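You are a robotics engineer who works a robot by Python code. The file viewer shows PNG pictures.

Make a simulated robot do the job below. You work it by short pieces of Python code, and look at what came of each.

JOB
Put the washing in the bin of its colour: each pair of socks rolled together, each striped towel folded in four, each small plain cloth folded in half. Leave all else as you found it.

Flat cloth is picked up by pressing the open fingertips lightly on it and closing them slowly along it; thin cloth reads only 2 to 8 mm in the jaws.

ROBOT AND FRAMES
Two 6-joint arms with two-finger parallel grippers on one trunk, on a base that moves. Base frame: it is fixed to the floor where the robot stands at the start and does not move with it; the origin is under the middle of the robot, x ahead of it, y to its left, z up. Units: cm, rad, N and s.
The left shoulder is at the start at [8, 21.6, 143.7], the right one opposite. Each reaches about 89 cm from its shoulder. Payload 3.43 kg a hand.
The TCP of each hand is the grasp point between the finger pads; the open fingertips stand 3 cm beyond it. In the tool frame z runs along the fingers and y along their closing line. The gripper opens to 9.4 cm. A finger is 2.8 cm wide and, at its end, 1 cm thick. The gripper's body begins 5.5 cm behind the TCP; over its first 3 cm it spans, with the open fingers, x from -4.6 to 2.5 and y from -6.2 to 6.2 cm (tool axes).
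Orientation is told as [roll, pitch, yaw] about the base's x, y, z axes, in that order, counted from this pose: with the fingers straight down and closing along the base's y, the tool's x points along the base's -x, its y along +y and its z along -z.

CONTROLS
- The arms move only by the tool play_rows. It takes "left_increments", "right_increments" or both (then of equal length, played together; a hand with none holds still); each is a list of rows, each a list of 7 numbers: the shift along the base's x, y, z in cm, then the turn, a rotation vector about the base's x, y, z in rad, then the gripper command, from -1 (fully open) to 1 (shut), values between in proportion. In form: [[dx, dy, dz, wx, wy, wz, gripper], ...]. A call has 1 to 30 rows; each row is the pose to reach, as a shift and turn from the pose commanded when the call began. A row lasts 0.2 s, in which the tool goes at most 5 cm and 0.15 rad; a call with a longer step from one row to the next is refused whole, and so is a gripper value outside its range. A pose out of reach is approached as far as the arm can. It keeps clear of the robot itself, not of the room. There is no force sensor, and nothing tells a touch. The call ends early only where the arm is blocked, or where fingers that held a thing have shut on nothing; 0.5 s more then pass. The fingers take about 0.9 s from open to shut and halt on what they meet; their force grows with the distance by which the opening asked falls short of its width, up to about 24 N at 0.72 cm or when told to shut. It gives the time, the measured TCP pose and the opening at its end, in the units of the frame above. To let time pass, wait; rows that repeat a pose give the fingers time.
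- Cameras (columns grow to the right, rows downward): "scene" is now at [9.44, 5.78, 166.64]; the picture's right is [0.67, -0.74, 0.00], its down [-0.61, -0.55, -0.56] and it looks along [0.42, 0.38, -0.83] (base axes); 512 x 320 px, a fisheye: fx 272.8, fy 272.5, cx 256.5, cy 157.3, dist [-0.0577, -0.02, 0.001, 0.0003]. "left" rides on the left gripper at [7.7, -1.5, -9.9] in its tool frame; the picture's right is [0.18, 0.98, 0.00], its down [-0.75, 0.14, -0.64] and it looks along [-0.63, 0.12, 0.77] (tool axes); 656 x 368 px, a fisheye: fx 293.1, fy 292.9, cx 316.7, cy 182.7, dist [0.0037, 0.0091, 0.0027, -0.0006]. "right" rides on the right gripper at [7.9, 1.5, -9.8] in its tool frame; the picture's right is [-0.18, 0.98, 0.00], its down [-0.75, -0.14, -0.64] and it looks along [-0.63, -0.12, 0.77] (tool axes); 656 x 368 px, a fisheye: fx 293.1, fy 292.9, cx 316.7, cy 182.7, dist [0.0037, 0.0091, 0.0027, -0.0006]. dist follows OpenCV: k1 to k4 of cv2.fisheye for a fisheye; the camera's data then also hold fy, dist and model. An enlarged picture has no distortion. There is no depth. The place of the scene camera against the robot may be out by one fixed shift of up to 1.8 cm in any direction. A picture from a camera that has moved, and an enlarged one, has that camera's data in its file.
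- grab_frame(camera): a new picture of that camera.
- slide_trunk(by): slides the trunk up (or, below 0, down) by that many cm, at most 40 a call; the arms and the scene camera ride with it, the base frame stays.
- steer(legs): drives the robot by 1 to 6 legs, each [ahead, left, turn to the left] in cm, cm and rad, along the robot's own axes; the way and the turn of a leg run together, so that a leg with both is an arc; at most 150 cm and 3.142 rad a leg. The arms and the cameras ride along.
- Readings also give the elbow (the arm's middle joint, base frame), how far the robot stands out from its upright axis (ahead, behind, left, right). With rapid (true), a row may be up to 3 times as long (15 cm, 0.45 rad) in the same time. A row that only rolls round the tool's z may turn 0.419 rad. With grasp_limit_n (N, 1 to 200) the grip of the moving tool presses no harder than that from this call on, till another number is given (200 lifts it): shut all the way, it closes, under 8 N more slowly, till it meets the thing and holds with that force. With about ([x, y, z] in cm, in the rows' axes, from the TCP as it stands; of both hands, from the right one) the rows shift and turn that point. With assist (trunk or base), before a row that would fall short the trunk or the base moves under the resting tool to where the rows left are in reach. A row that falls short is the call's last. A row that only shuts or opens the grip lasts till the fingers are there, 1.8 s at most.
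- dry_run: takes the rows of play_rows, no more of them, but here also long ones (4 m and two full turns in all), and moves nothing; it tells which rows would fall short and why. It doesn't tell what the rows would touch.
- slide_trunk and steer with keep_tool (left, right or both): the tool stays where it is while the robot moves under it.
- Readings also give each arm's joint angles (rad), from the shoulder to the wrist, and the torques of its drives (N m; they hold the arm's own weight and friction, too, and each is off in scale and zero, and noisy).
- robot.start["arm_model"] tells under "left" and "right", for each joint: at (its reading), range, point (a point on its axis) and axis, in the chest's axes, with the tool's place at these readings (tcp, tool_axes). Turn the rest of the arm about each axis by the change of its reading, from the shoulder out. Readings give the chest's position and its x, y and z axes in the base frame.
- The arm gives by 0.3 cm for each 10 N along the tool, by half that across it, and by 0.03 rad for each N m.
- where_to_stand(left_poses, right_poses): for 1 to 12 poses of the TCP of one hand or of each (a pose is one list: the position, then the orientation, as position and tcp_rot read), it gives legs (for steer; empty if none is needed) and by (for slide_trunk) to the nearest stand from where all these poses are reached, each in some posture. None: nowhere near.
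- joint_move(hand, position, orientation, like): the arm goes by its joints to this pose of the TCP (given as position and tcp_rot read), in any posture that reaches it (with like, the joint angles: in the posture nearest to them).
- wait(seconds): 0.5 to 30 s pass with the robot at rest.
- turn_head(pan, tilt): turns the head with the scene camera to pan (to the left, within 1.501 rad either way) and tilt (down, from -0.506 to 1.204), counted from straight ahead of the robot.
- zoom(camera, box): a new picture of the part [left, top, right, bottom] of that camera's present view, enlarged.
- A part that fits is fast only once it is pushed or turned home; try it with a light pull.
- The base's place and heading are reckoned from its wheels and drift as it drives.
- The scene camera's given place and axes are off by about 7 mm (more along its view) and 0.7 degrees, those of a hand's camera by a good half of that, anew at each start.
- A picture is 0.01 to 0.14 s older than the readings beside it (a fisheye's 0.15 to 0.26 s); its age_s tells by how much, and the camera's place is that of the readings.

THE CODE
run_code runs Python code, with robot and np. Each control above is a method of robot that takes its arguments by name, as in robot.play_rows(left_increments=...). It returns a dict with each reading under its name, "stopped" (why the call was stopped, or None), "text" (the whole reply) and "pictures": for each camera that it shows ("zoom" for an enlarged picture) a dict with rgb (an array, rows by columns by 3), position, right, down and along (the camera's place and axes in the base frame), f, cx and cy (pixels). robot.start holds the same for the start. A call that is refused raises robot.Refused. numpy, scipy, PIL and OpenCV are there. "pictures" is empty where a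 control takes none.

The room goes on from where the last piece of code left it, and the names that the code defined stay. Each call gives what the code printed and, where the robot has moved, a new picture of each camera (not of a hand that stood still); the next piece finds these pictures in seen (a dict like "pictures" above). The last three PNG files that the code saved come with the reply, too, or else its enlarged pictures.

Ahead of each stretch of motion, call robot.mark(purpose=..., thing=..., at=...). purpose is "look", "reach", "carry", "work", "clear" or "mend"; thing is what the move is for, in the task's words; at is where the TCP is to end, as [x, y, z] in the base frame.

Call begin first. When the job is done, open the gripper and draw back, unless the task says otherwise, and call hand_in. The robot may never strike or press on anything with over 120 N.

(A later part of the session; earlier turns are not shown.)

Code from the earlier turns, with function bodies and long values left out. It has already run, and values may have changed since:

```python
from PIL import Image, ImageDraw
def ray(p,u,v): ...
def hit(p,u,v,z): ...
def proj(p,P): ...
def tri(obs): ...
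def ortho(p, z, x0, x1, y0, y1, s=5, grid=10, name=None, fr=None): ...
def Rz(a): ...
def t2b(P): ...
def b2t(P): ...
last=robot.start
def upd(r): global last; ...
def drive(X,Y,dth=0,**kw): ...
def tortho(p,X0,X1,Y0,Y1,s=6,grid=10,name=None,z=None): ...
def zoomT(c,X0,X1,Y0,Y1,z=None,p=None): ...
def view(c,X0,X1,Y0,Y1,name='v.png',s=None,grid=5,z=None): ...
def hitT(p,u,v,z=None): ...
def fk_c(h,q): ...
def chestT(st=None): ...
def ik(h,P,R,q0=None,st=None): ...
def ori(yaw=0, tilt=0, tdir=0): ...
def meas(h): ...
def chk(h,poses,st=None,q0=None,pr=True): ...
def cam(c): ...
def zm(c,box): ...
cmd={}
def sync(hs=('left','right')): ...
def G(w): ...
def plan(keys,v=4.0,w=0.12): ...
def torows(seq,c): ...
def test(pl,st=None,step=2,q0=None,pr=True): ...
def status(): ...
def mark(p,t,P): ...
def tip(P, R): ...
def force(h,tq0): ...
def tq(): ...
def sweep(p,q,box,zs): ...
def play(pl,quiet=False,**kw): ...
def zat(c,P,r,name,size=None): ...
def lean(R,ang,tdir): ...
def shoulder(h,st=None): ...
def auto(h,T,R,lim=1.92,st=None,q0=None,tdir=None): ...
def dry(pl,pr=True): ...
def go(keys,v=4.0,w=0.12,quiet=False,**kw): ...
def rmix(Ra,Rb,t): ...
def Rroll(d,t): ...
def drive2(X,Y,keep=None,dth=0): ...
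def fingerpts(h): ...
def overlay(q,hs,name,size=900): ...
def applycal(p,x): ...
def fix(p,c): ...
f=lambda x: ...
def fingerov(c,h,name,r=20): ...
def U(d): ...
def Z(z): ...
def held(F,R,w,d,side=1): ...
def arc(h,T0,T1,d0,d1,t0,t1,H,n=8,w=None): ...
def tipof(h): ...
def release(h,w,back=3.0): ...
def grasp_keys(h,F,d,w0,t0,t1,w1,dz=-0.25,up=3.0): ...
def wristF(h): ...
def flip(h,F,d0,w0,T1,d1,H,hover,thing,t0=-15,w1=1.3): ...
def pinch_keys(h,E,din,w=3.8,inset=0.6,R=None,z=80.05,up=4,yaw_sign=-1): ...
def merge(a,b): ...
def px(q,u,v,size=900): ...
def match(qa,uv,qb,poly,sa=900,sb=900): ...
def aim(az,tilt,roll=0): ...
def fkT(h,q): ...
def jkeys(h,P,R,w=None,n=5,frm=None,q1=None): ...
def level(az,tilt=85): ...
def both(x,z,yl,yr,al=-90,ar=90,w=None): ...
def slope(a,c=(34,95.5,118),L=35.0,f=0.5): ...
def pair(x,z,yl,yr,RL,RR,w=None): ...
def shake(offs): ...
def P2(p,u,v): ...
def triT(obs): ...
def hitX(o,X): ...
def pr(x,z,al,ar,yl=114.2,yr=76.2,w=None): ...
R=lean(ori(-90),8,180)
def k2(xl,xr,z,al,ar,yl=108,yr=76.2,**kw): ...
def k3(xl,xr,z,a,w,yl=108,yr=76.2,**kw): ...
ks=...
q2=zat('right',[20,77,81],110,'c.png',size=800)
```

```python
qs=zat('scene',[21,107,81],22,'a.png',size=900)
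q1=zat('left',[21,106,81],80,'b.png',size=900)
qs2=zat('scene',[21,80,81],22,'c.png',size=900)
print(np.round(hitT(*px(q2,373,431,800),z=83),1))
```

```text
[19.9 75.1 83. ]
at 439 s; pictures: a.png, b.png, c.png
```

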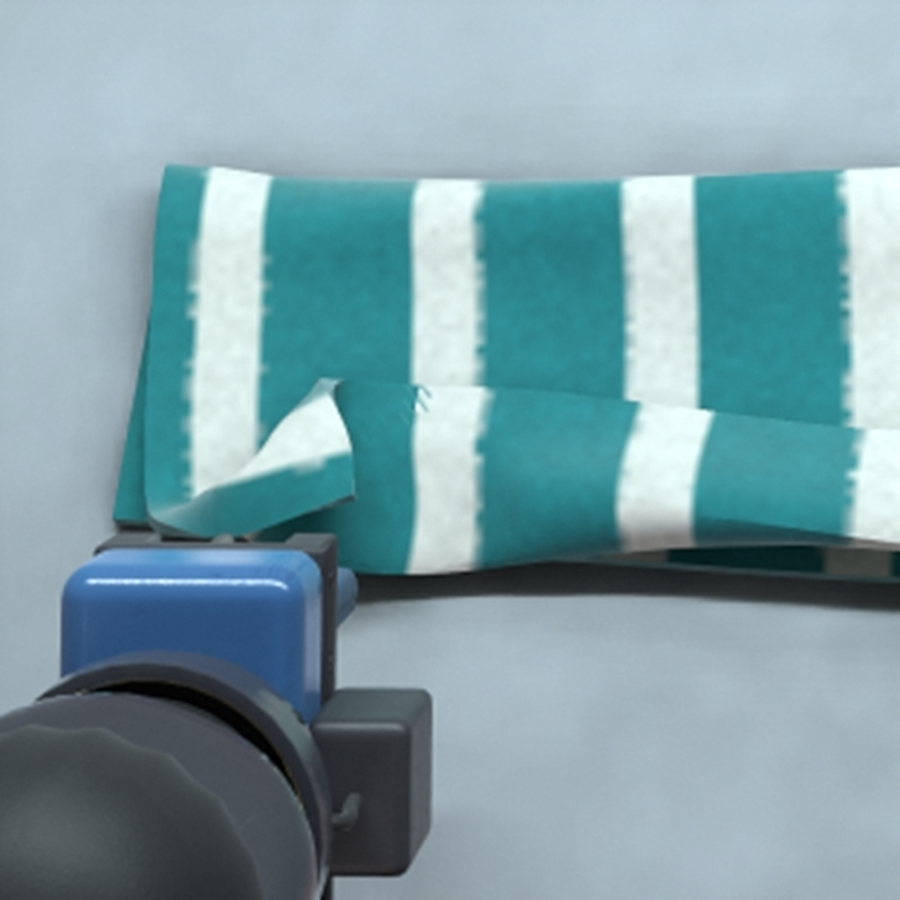

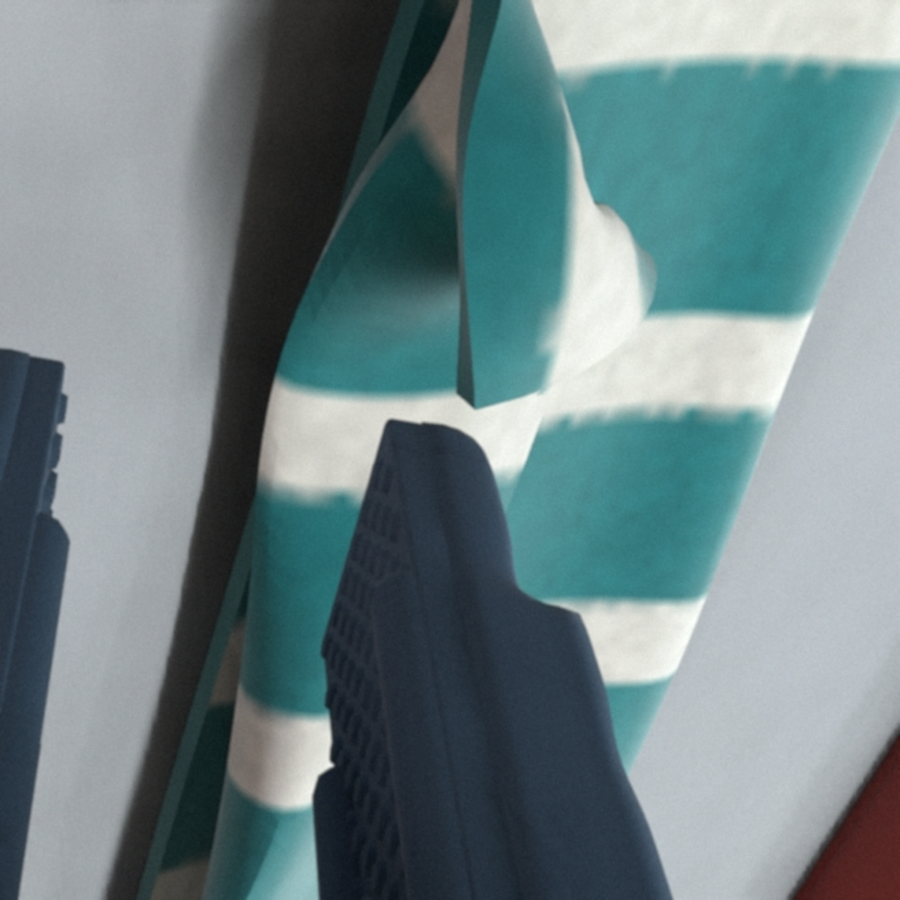

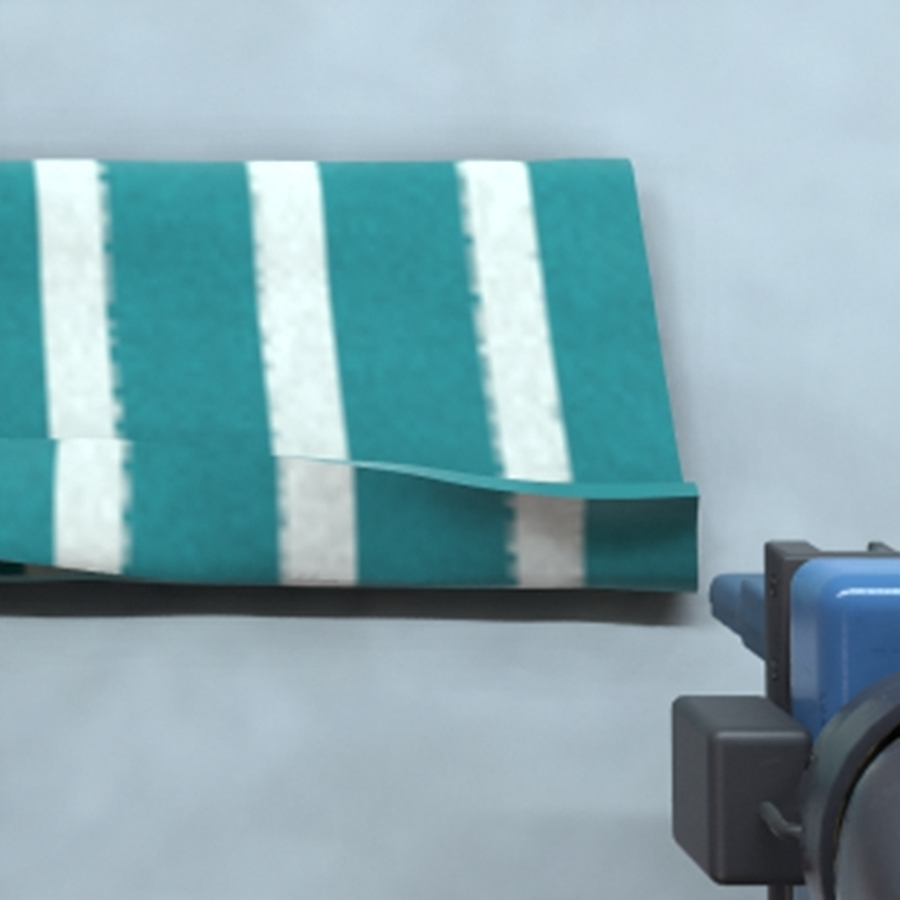

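```python
print('A tip',triT([px(qs,355,497),px(q1,475,405)]))
print('A peak',triT([px(qs,330,380),px(q1,652,280)]))
print('hem S2 right end',triT([px(qs,492,390),px(q1,525,472)]))
print('hem fold S2',triT([px(qs,478,568),px(q1,258,490)]))
print('fold S2',triT([px(qs,484,181),px(q1,772,415)]))
print('B tip',triT([px(qs2,697,484),px(q2,373,431,800)]))
print('B hemfold',triT([px(qs2,697,590),px(q2,500,365,800)]))
print('fold right',triT([px(qs2,630,159),px(q2,157,358,800)]))
```

```text
A tip (array([ 18.6, 109.3,  83.9]), array([0.05, 0.05]))
A peak (array([ 22.2, 110.4,  83. ]), array([0.03, 0.03]))
hem S2 right end (array([ 22.6, 106.3,  81.5]), array([0.07, 0.07]))
hem fold S2 (array([ 17.7, 106.4,  81. ]), array([0.03, 0.03]))
fold S2 (array([ 28.6, 106.8,  81.6]), array([0.12, 0.12]))
B tip (array([18.8, 74.4, 84.1]), array([0.06, 0.06]))
B hemfold (array([17. , 74.1, 81.4]), array([0.01, 0.01]))
fold right (array([29.3, 74.4, 81.5]), array([0.06, 0.06]))
at 439 s; pictures: none, as the robot has not moved
```

```python
mark('mend','teal striped towel',[17.6,76.3,85])
RR=ori(90);RL=ori(-90)
kr=[{'right':(tip([17.8,76.3,87],RR),RR,4.5)},{'right':(tip([18.0,76.3,82.1],RR),RR,4.5),'n':3},{'right':(tip([17.6,76.3,82.1],RR),RR,0),'n':4},{'n':2},{'right':(tip([16.5,76.3,84.0],RR),RR,0),'n':2},{'n':2}]
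kl=[{'left':(tip([23.5,109.5,87.5],RL),RL,0.8)},{'left':(tip([25.2,109.3,81.55],RL),RL,0.8),'n':3},{'left':(tip([20,109.5,81.3],RL),RL,0.8),'n':4},{'left':(tip([16,110.3,81.1],RL),RL,0.8),'n':3},{'left':(tip([11.5,111.5,81.0],RL),RL,0.8),'n':3},{'left':(tip([12,113,85.5],RL),RL,4.5),'n':3}]
go(merge(kl,kr))
q=view('scene',5,45,65,125,'a.png')
q1=zat('left',[17,111,81],120,'b.png',size=800)
q2=zat('right',[19,76,82],110,'c.png',size=800)
```

```text
left at [ 12.   112.96  88.62] err [ 0.   -0.04  0.12] rot err 0.009 w 4.55 tq [0.0, 6.04, 6.98, -0.07, 0.06, -0.03]
right at [16.53 76.24 87.02] err [ 0.03 -0.06  0.02] rot err 0.006 w 0.32 tq [0.11, 8.16, 9.12, -0.14, -0.14, -0.06]
chest [-25.23  94.76 143.72] clock 443.6
at 444 s; pictures: scene, right, left, a.png, b.png, c.png
```

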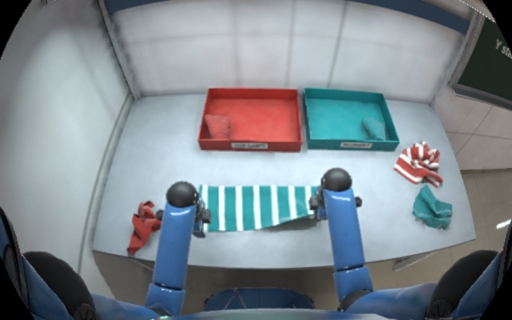

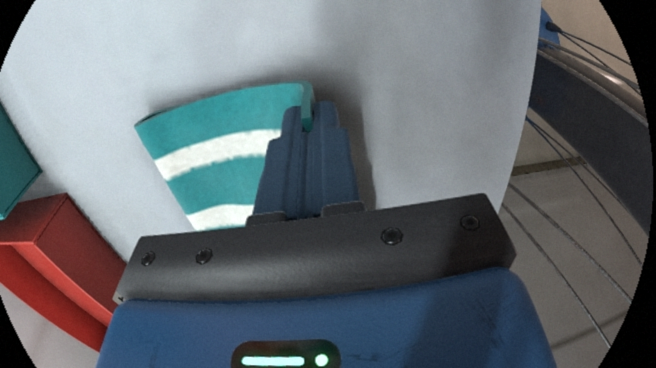

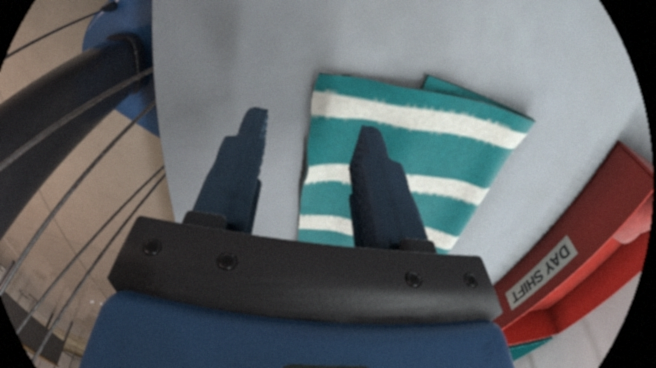

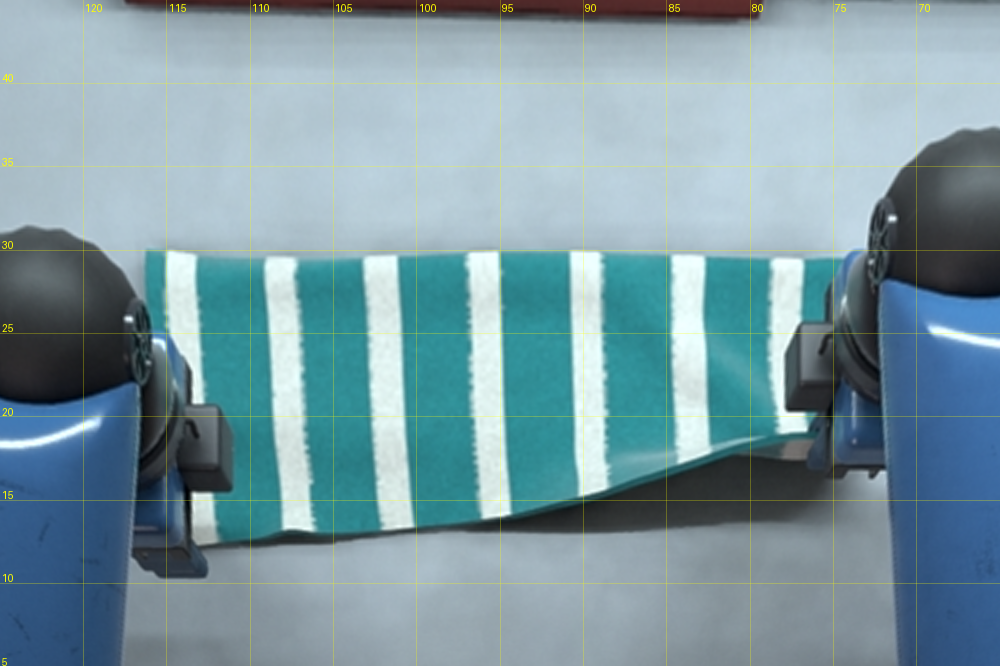

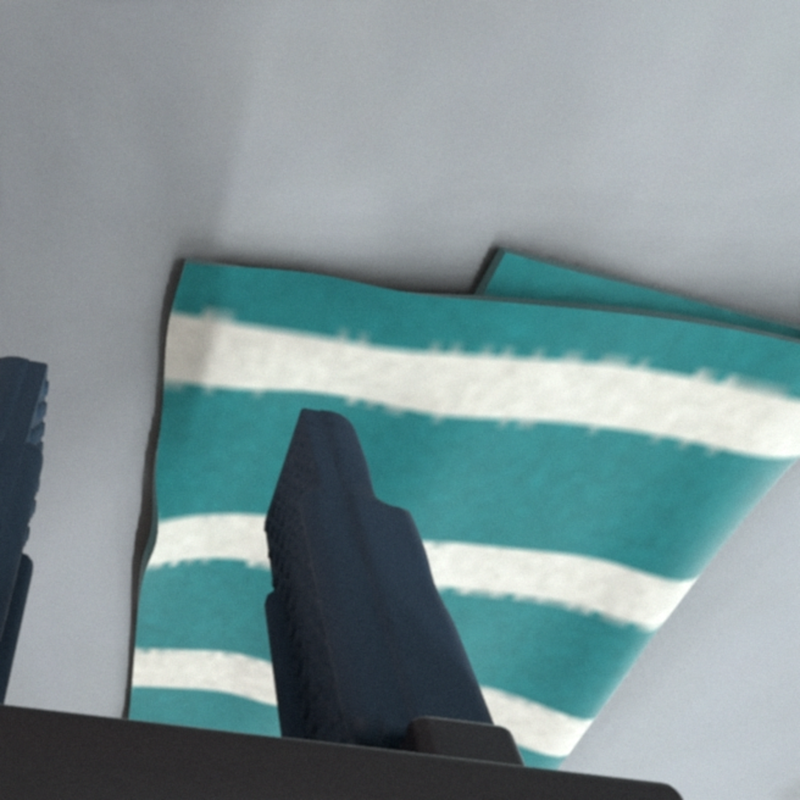

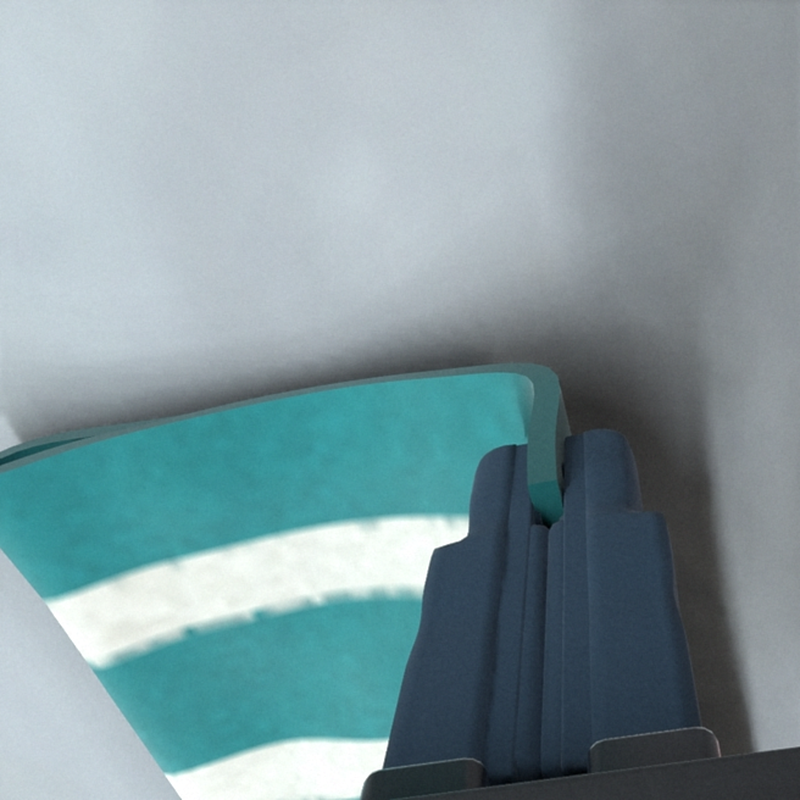

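```python
print('A',np.round(hitT(*px(q1,186,260,800),z=80.3),1),'D',np.round(hitT(*px(q1,502,250,800),z=80.3),1),'edge',np.round(hitT(*px(q1,166,382,800),z=80.3),1))
A_=hitT(*px(q1,186,260,800),z=80.3)
mark('reach','teal striped towel',[16.5,113.2,83])
go(pinch_keys('left',(A_[0],A_[1]-2.0),0,w=4.4,inset=0.3,R=ori(-90),z=80.0,up=3))
q1=zat('left',[17,113,81],90,'b.png',size=700)
```

```text
A [ 12.1 114.8  80.3] D [ 19.2 116.3  80.3] edge [ 12.2 111.7  80.3]
left at [ 16.73 112.63  83.61] err [ 0.29 -0.14  0.61] rot err 0.013 w 0.54 tq [1.14, 2.6, 2.17, -0.11, -0.6, -0.07]
right at [16.5  76.19 87.03] err [-0.   -0.11  0.03] rot err 0.007 w 0.32 tq [0.14, 8.11, 8.82, -0.15, -0.06, -0.05]
chest [-25.3   94.69 143.73] clock 446.3
at 446 s; pictures: scene, left, b.png
```

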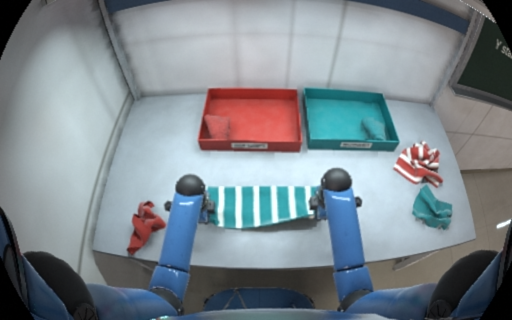

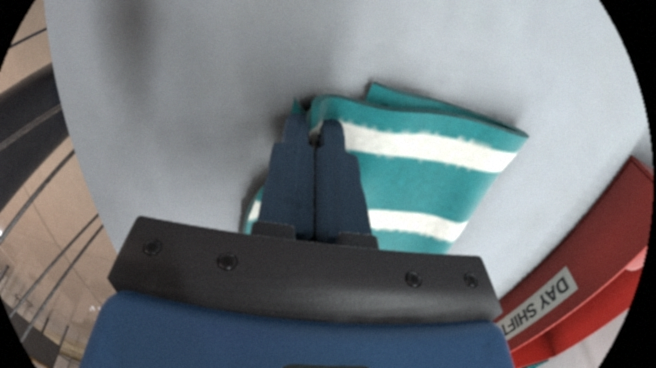

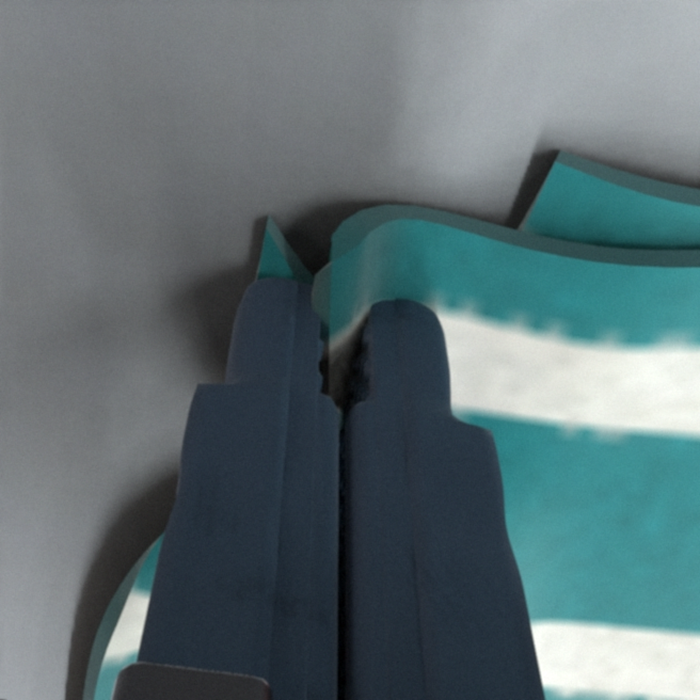

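```python
mark('work','teal striped towel',[21,95,85])
ks=[k2(18,17,85,4,6,yl=113.0,yr=76.3,v=2),k2(24,22,90.5,12,14,yl=113.5,yr=76.4,v=2),k2(28.5,26,91,18,22,yl=113.7,yr=76.4,v=2),k2(26,23,87,22,32,yl=113.7,yr=76.4,v=2),k2(23.5,19.8,83,22,45,yl=113.7,yr=76.4,v=2)]
go(ks)
q=view('scene',5,45,65,125,'a.png')
q1=zat('left',[22,113,81],120,'b.png',size=800)
q2=zat('right',[20,76,81],120,'c.png',size=800)
```

```text
left at [ 22.42 113.63  85.89] err [ 0.05 -0.07  0.11] rot err 0.005 w 0.49 tq [0.96, 7.85, 7.89, -0.22, 0.45, -0.07]
right at [17.68 76.41 85.18] err [0.   0.01 0.06] rot err 0.012 w 0.31 tq [0.09, 2.29, 9.53, -0.53, 1.2, -0.06]
chest [-25.3   94.75 143.72] clock 449.9
at 450 s; pictures: scene, right, left, a.png, b.png, c.png
```

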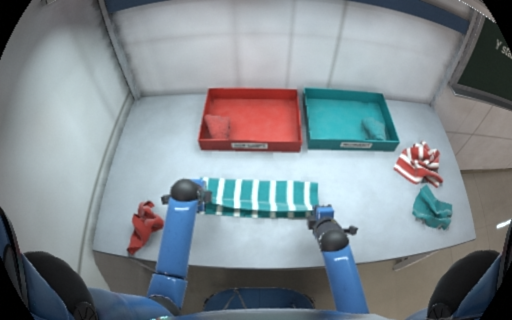

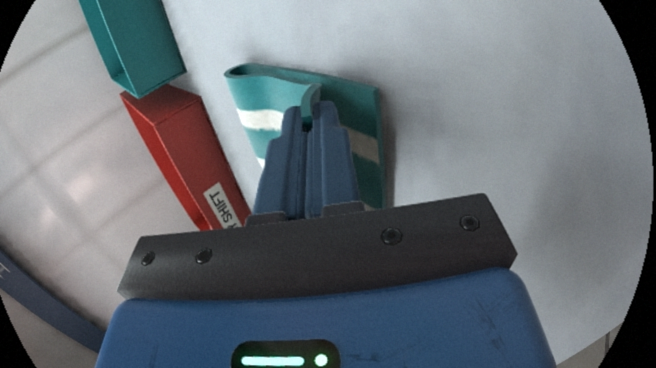

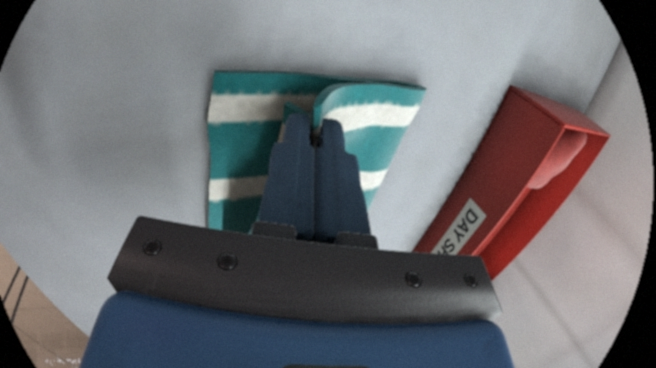

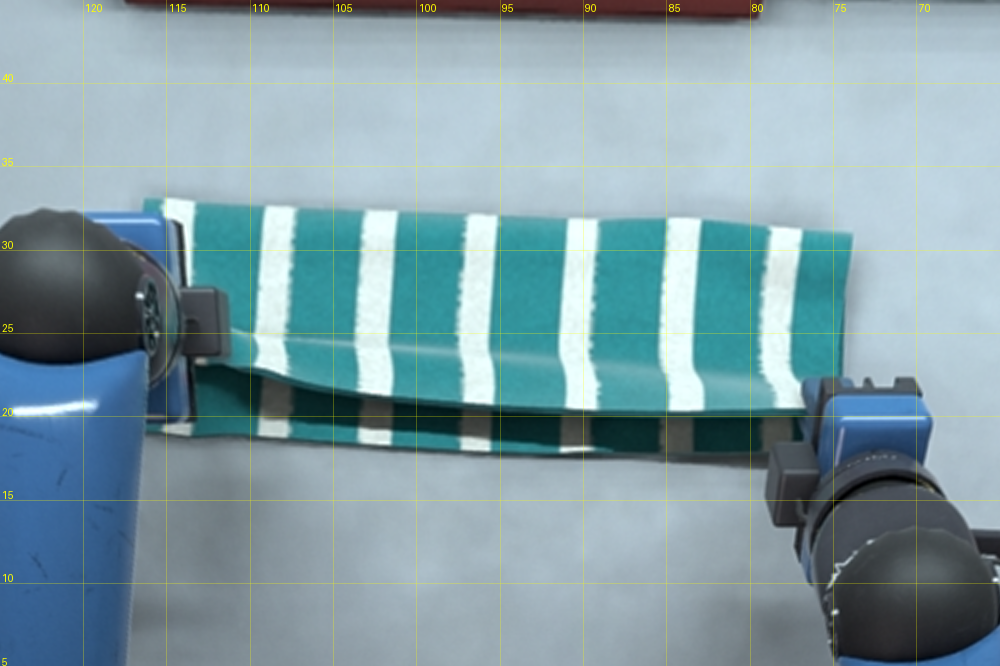

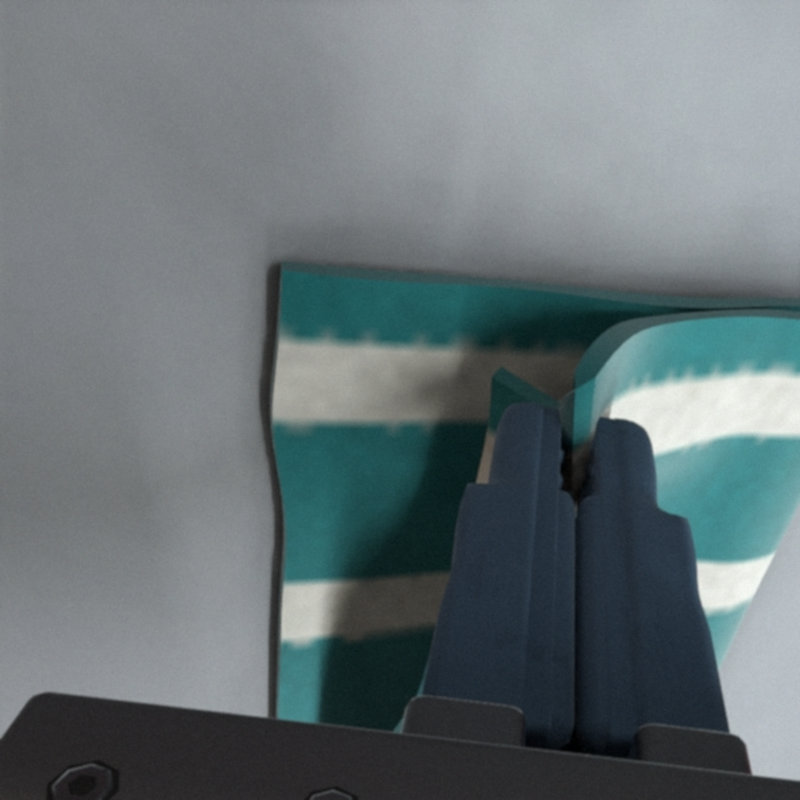

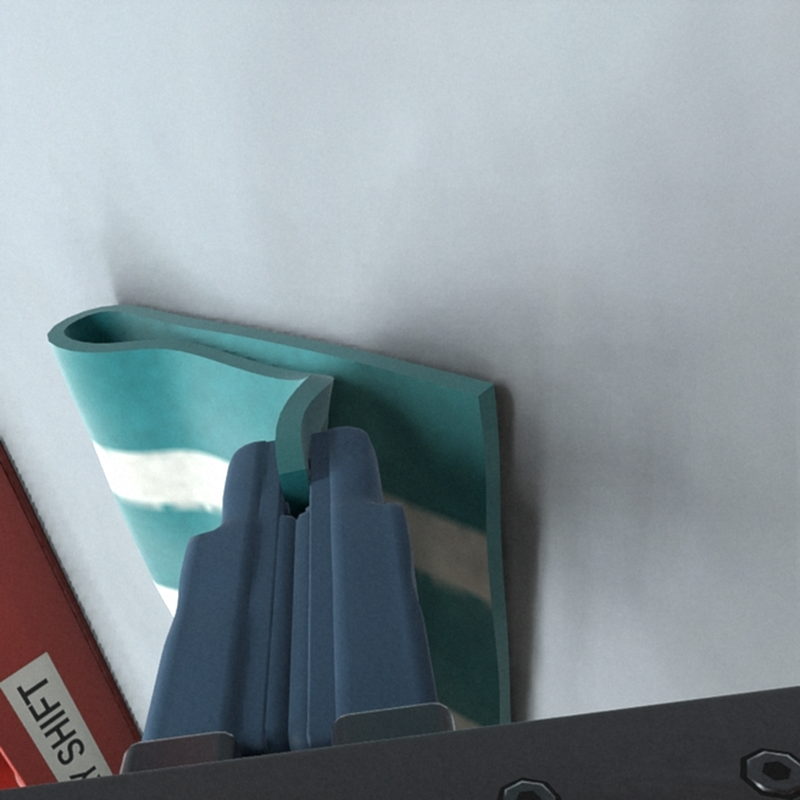

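```python
mark('clear','teal striped towel',[15,95,92])
RL=cmd['left'][1];RR=cmd['right'][1]
R2=ori(0)
ks=[{'left':(tip([23.2,113.7,83.2],RL),RL,3.5),'right':(tip([19.7,76.4,83.2],RR),RR,2.6),'n':3},{'n':1},
    {'left':(tip([21.5,115.5,87],RL),RL,3.5),'right':(tip([15.5,76.0,84.5],RR),RR,2.6),'n':3},
    {'left':(tip([19,122,94],RL),RL,4.5),'right':(tip([17,79,91],lean(ori(60),15,180)),lean(ori(60),15,180),5)}]
go(ks)
q=view('scene',5,45,65,125,'a.png')
```

```text
left at [ 17.88 121.93  96.94] err [ 0.01 -0.07  0.16] rot err 0.008 w 4.39 tq [-0.12, 6.09, 7.25, 0.02, 0.55, 0.0]
right at [16.21 78.92 93.96] err [-0.01 -0.08  0.06] rot err 0.002 w 4.95 tq [0.23, 5.42, 9.12, -0.21, 0.45, -0.11]
chest [-25.27  94.76 143.72] clock 453.7
at 454 s; pictures: scene, right, left, a.png
```

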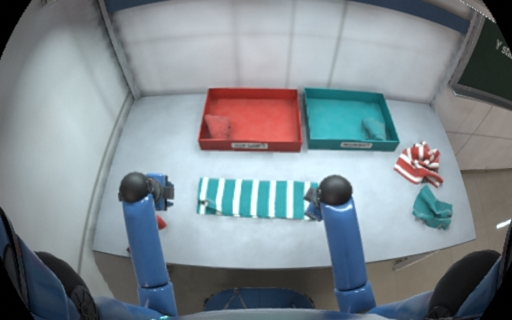

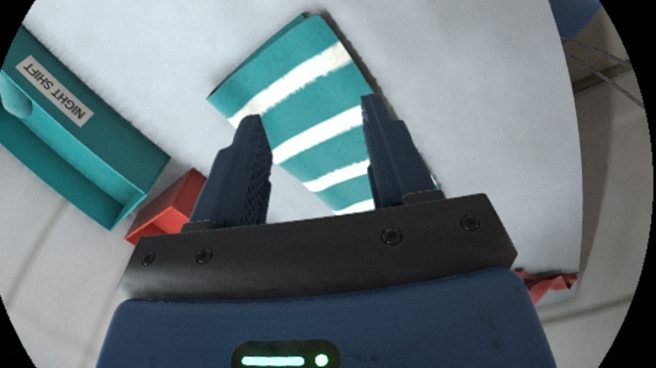

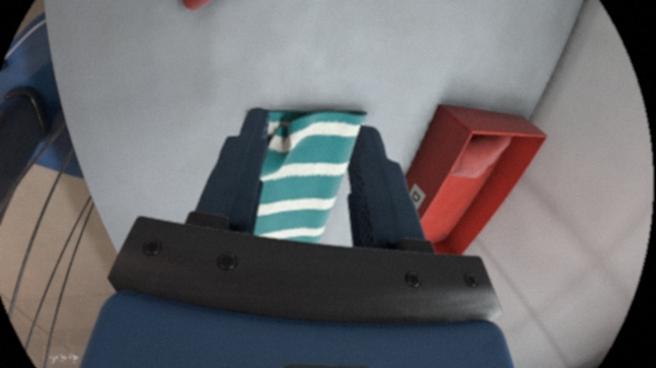

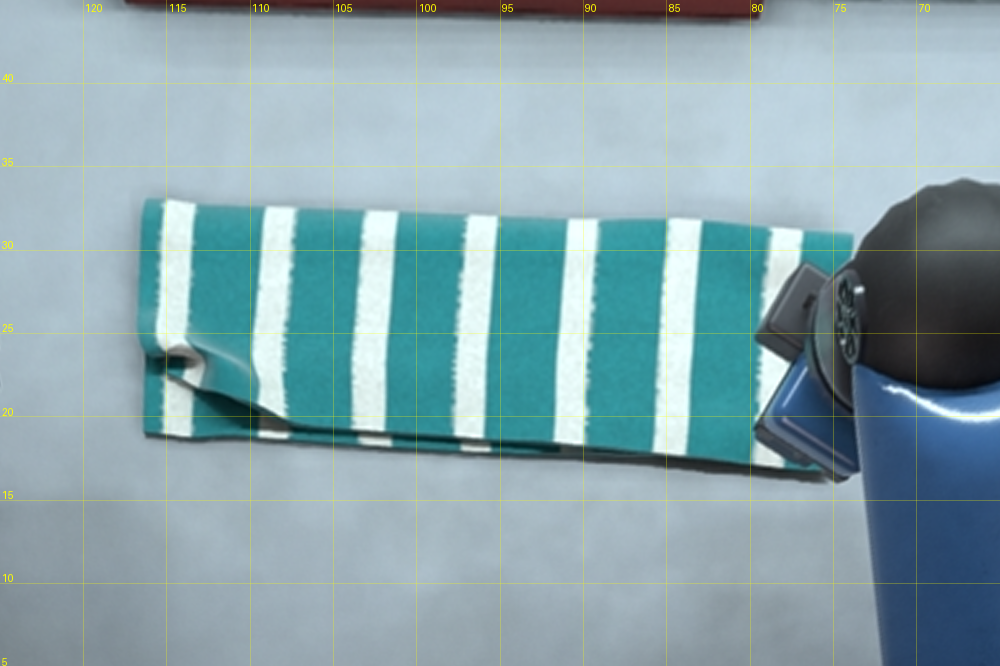

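```python
q1=zat('left',[22,114,81],36,'b.png',size=800)
qs=zat('scene',[22,113,81],12,'a.png',size=800)
```

```text
at 454 s; pictures: b.png, a.png
```

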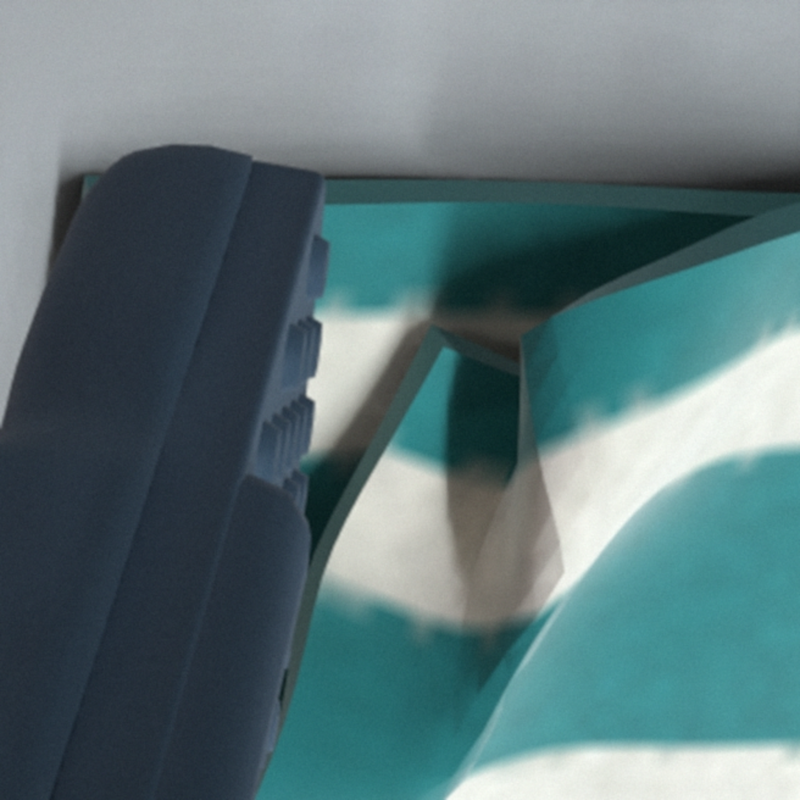

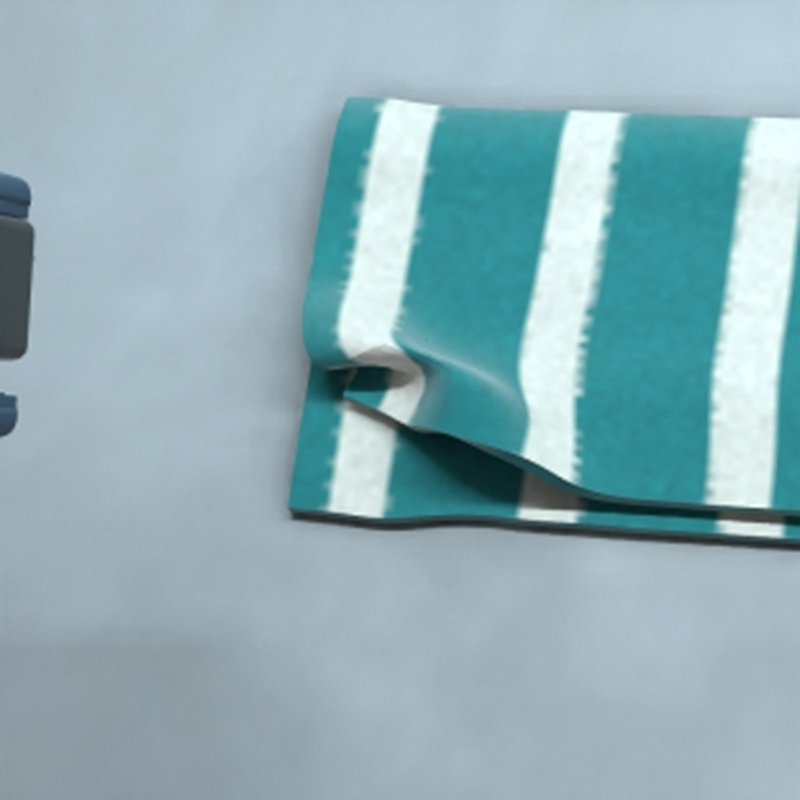

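```python
mark('reach','teal striped towel',[24.3,95.3,83.3])
R=ori(-2);C=np.array([24.2,95.4,80.35])
PL,RL=auto('left',[24,124,106],ori(-60))
ks=[{'right':(tip(C+Z(5),R),R,7.0),'left':(PL,RL,4.5)},{'right':(tip(C,R),R,7.0),'n':3},{'n':1},{'right':(tip(C,R),R,0),'n':8},{'n':2}]
go(ks)
q2=zat('right',[24,95,82],130,'b.png',size=800)
q=view('scene',5,45,65,125,'a.png')
```

```text
left at [ 22.71 123.73 108.88] err [ 0.   -0.03  0.18] rot err 0.008 w 4.39 tq [0.42, 9.03, 6.61, 0.0, 0.55, -0.06]
right at [24.33 95.41 83.78] err [0.13 0.01 0.43] rot err 0.009 w 1.22 tq [0.33, 10.82, 4.88, -0.15, 0.19, -0.1]
chest [-25.38  94.76 143.72] clock 460.6
at 461 s; pictures: scene, right, left, b.png, a.png
```

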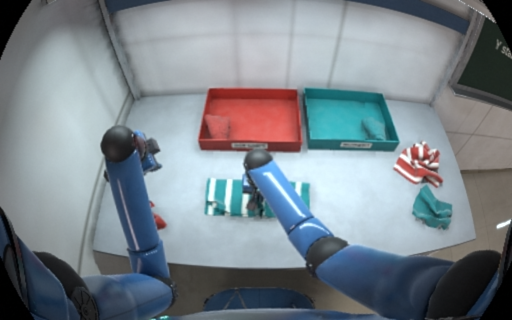

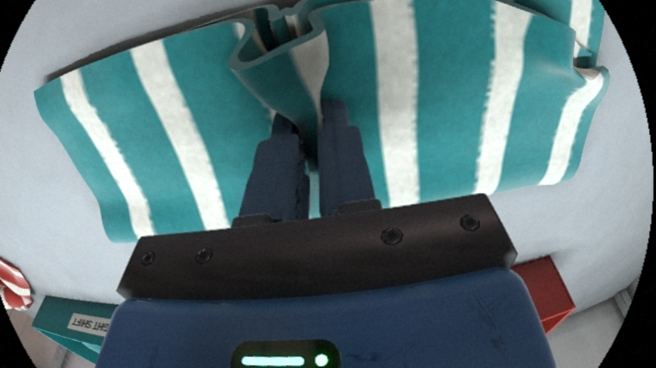

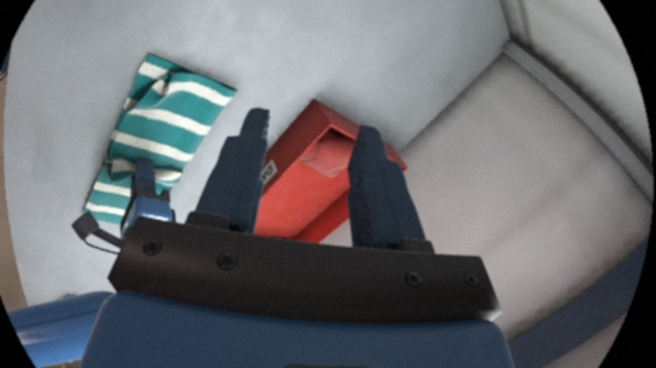

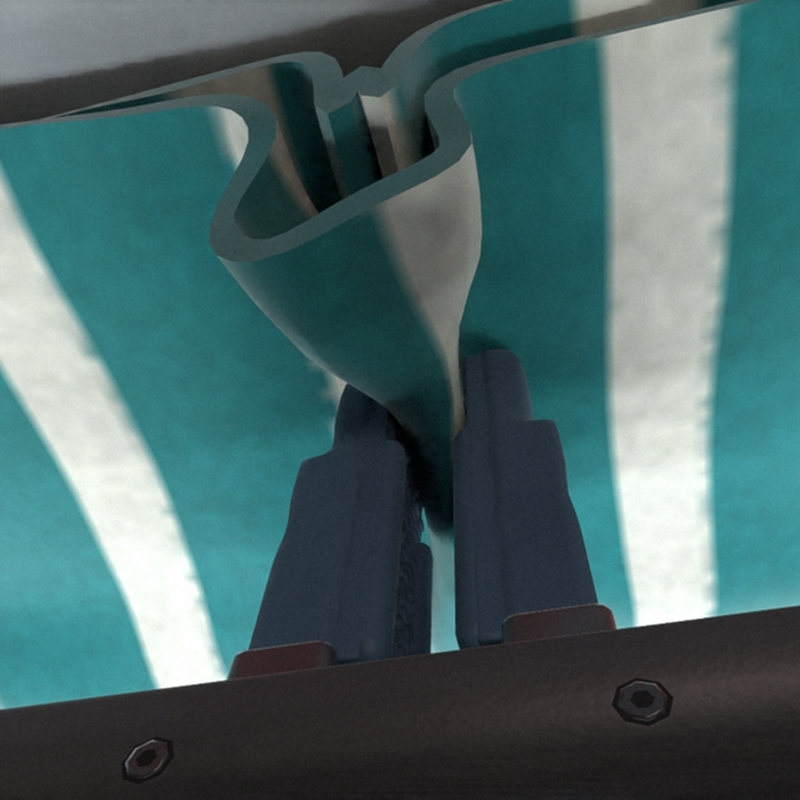

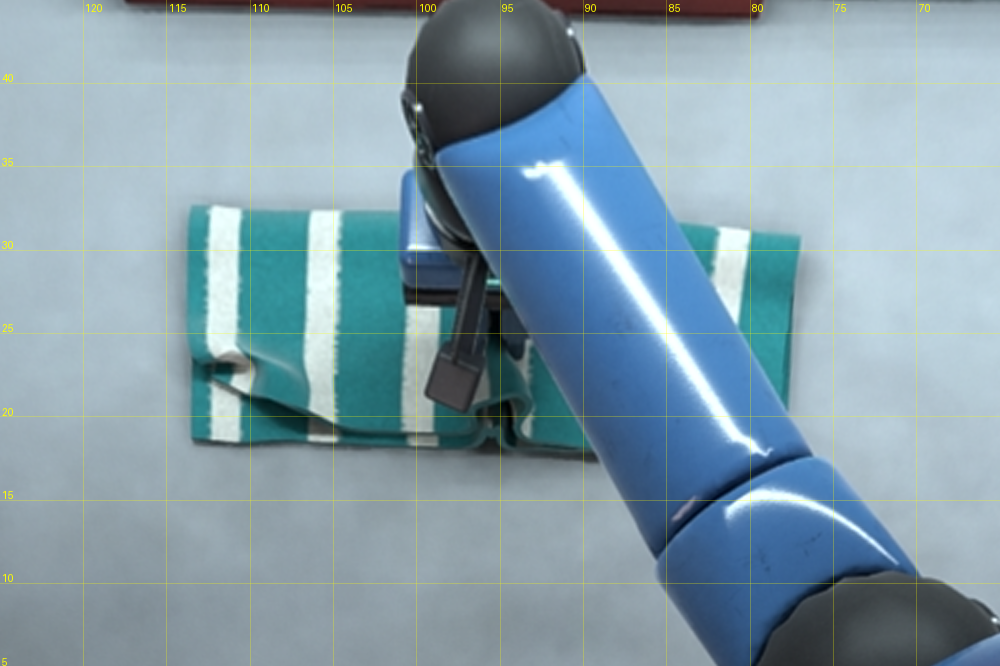

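```python
mark('carry','teal striped towel',[33,78,112])
R0_=ori(-2)
k=lambda T,R:{'right':auto('right',T,R)+(None,)}
Rm=lean(ori(-90),35,180)
ks=[dict({'right':(tip([24.2,95.4,92],R0_),R0_,None)},v=2.5),dict(k([24.5,94,103],ori(-15)),v=2.5),dict({'right':(tip([33,78,110],Rm),Rm,None)},v=2.5)]
go(ks,w=0.1)
qs=zat('scene',[33,78,101],60,'a.png',size=800)
Image.fromarray(cam('left')['rgb']).resize((1312,736),Image.LANCZOS).save('b.png')
print({k_:v for k_,v in last.items() if k_ not in('pictures','text')})
```

```text
left at [ 22.81 123.75 108.84] err [ 0.1  -0.01  0.14] rot err 0.008 w 4.39 tq [0.35, 9.14, 6.5, 0.01, 0.54, -0.04]
right at [ 31.28  77.91 112.51] err [ 0.   -0.09  0.05] rot err 0.005 w 1.14 tq [-0.16, 12.25, 8.78, -0.3, 0.99, 0.06]
chest [-25.25  94.77 143.72] clock 465.8
{'stopped': None, 'clock': 465.8, 'left_position': [29.65, 136.42, 108.84], 'left_tcp_rot': [0.431, -0.152, -0.822], 'left_grip_width': 4.39, 'left_joint angles': [0.183, 0.073, 0.0, 2.265, 0.007, -1.885, -1.234], 'left_joint torques': [0.35, 9.14, -0.05, 6.5, 0.01, 0.54, -0.04], 'left_elbow': [-1.4, 121.6, 107.9], 'right_position': [49.75, 94.36, 112.51], 'right_tcp_rot': [0.611, -0.005, -1.307], 'right_grip_width': 1.14, 'right_joint angles': [-0.127, 0.236, 0.0, 2.126, -0.08, -1.754, 1.658], 'right_joint torques': [-0.16, 12.25, 0.25, 8.78, -0.3, 0.99, 0.06], 'right_elbow': [15.3, 81.8, 109.4], 'trunk travel left (down, up)': [-76.9, 7.1], 'robot x, y, heading': [-9.41, 95.91, 0.263], 'stands out': [60.0, 38.0, 38.0, 38.0], 'chest position': [-9.22, 95.95, 143.72], 'chest axes': [[0.965, 0.2621, -0.0002], [-0.2621, 0.965, -0.0001], [0.0001, 0.0001, 1.0]], 'head pan, tilt': [0.002, 1.0], 'arm_model': {'left': {'at': [0.68871, -0.0199, 0.0, 2.02668, 0.0007, -2.00469, -0.68975], 'range':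 [[-1.8675, 1.8675], [-1.15192, 2.16421], [0.0, 0.0], [0.03491, 2.56563], [-2.86234, 2.86234], [-2.00713, 2.00713], [-3.00197, 3.00197]], 'point': [[7.97, 21.55, 10.21], [7.97, 21.55, 0.02], [7.81, 21.41, -10.85], [10.28, 23.44, -36.29], [18.6, 30.29, -35.35], [33.71, 42.73, -26.23], [33.72, 42.74, -33.23]], 'axis': [[-0.0002, -0.0001, 1.0], [0.6356, -0.772, 0.0], [0.0, 0.0, 0.0], [0.6356, -0.772, 0.0], [-0.6998, -0.5761, -0.4224], [0.6353, -0.7722, 0.0007], [-0.0021, -0.0008, 1.0]], 'slides': [False, False, False, False, False, False, False], 'tcp': [33.75, 42.75, -46.73], 'tool_axes': [[-1.0, 0.0014, -0.0021], [0.0014, 1.0, 0.0008], [0.0021, 0.0008, -1.0]]}, 'right': {'at': [-0.63146, 0.31224, 0.0, 1.44601, -0.0007, -1.75249, 0.62849], 'range': [[-1.8675, 1.8675], [-1.15192, 2.16421], [0.0, 0.0], [0.03491, 2.56563], [-2.86234, 2.86234], [-2.00713, 2.00713], [-3.00197, 3.00197]], 'point': [[7.97, -21.58, 10.21], [7.97, -21.58, 0.02], [10.67, -19.6, -10.33], [19.81, -12.92, -33.33], [28.43, -6.62, -35.07], [45.55, 5.9, -31.04], [45.59, 5.92, -38.04]], 'axis': [[0.0002, 0.0001, -1.0], [0.5903, -0.8072, 0.0], [0.0, 0.0, 0.0], [0.5903, -0.8072, 0.0], [0.793, 0.5799, 0.1865], [0.5902, -0.8073, 0.0007], [0.0052, 0.0029, -1.0]], 'slides': [False, False, False, False, False, False, False], 'tcp': [45.66, 5.96, -51.54], 'tool_axes': [[-1.0, -0.0027, -0.0052], [-0.0027, 1.0, 0.0029], [0.0052, 0.0029, -1.0]]}}, "left joints allow a turn about the tool's z of": [1.745, -4.189], "right joints allow a turn about the tool's z of": [1.222, -4.538], 'left hand out of reach, approached as far as the arm can': 'row 1 (row 1: the arm is stretched; short by 0.4 cm and 0.0 rad)', 'right hand out of reach, approached as far as the arm can': "row 2 (row 2: the arm would meet the robot's body;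 short by 1.9 cm and 0.052 rad)", 'stopped in row 17 (left hand)': 'the held thing left the tool; the commanded pose is now the measured one'}
at 467 s; pictures: scene, right, a.png, b.png
```

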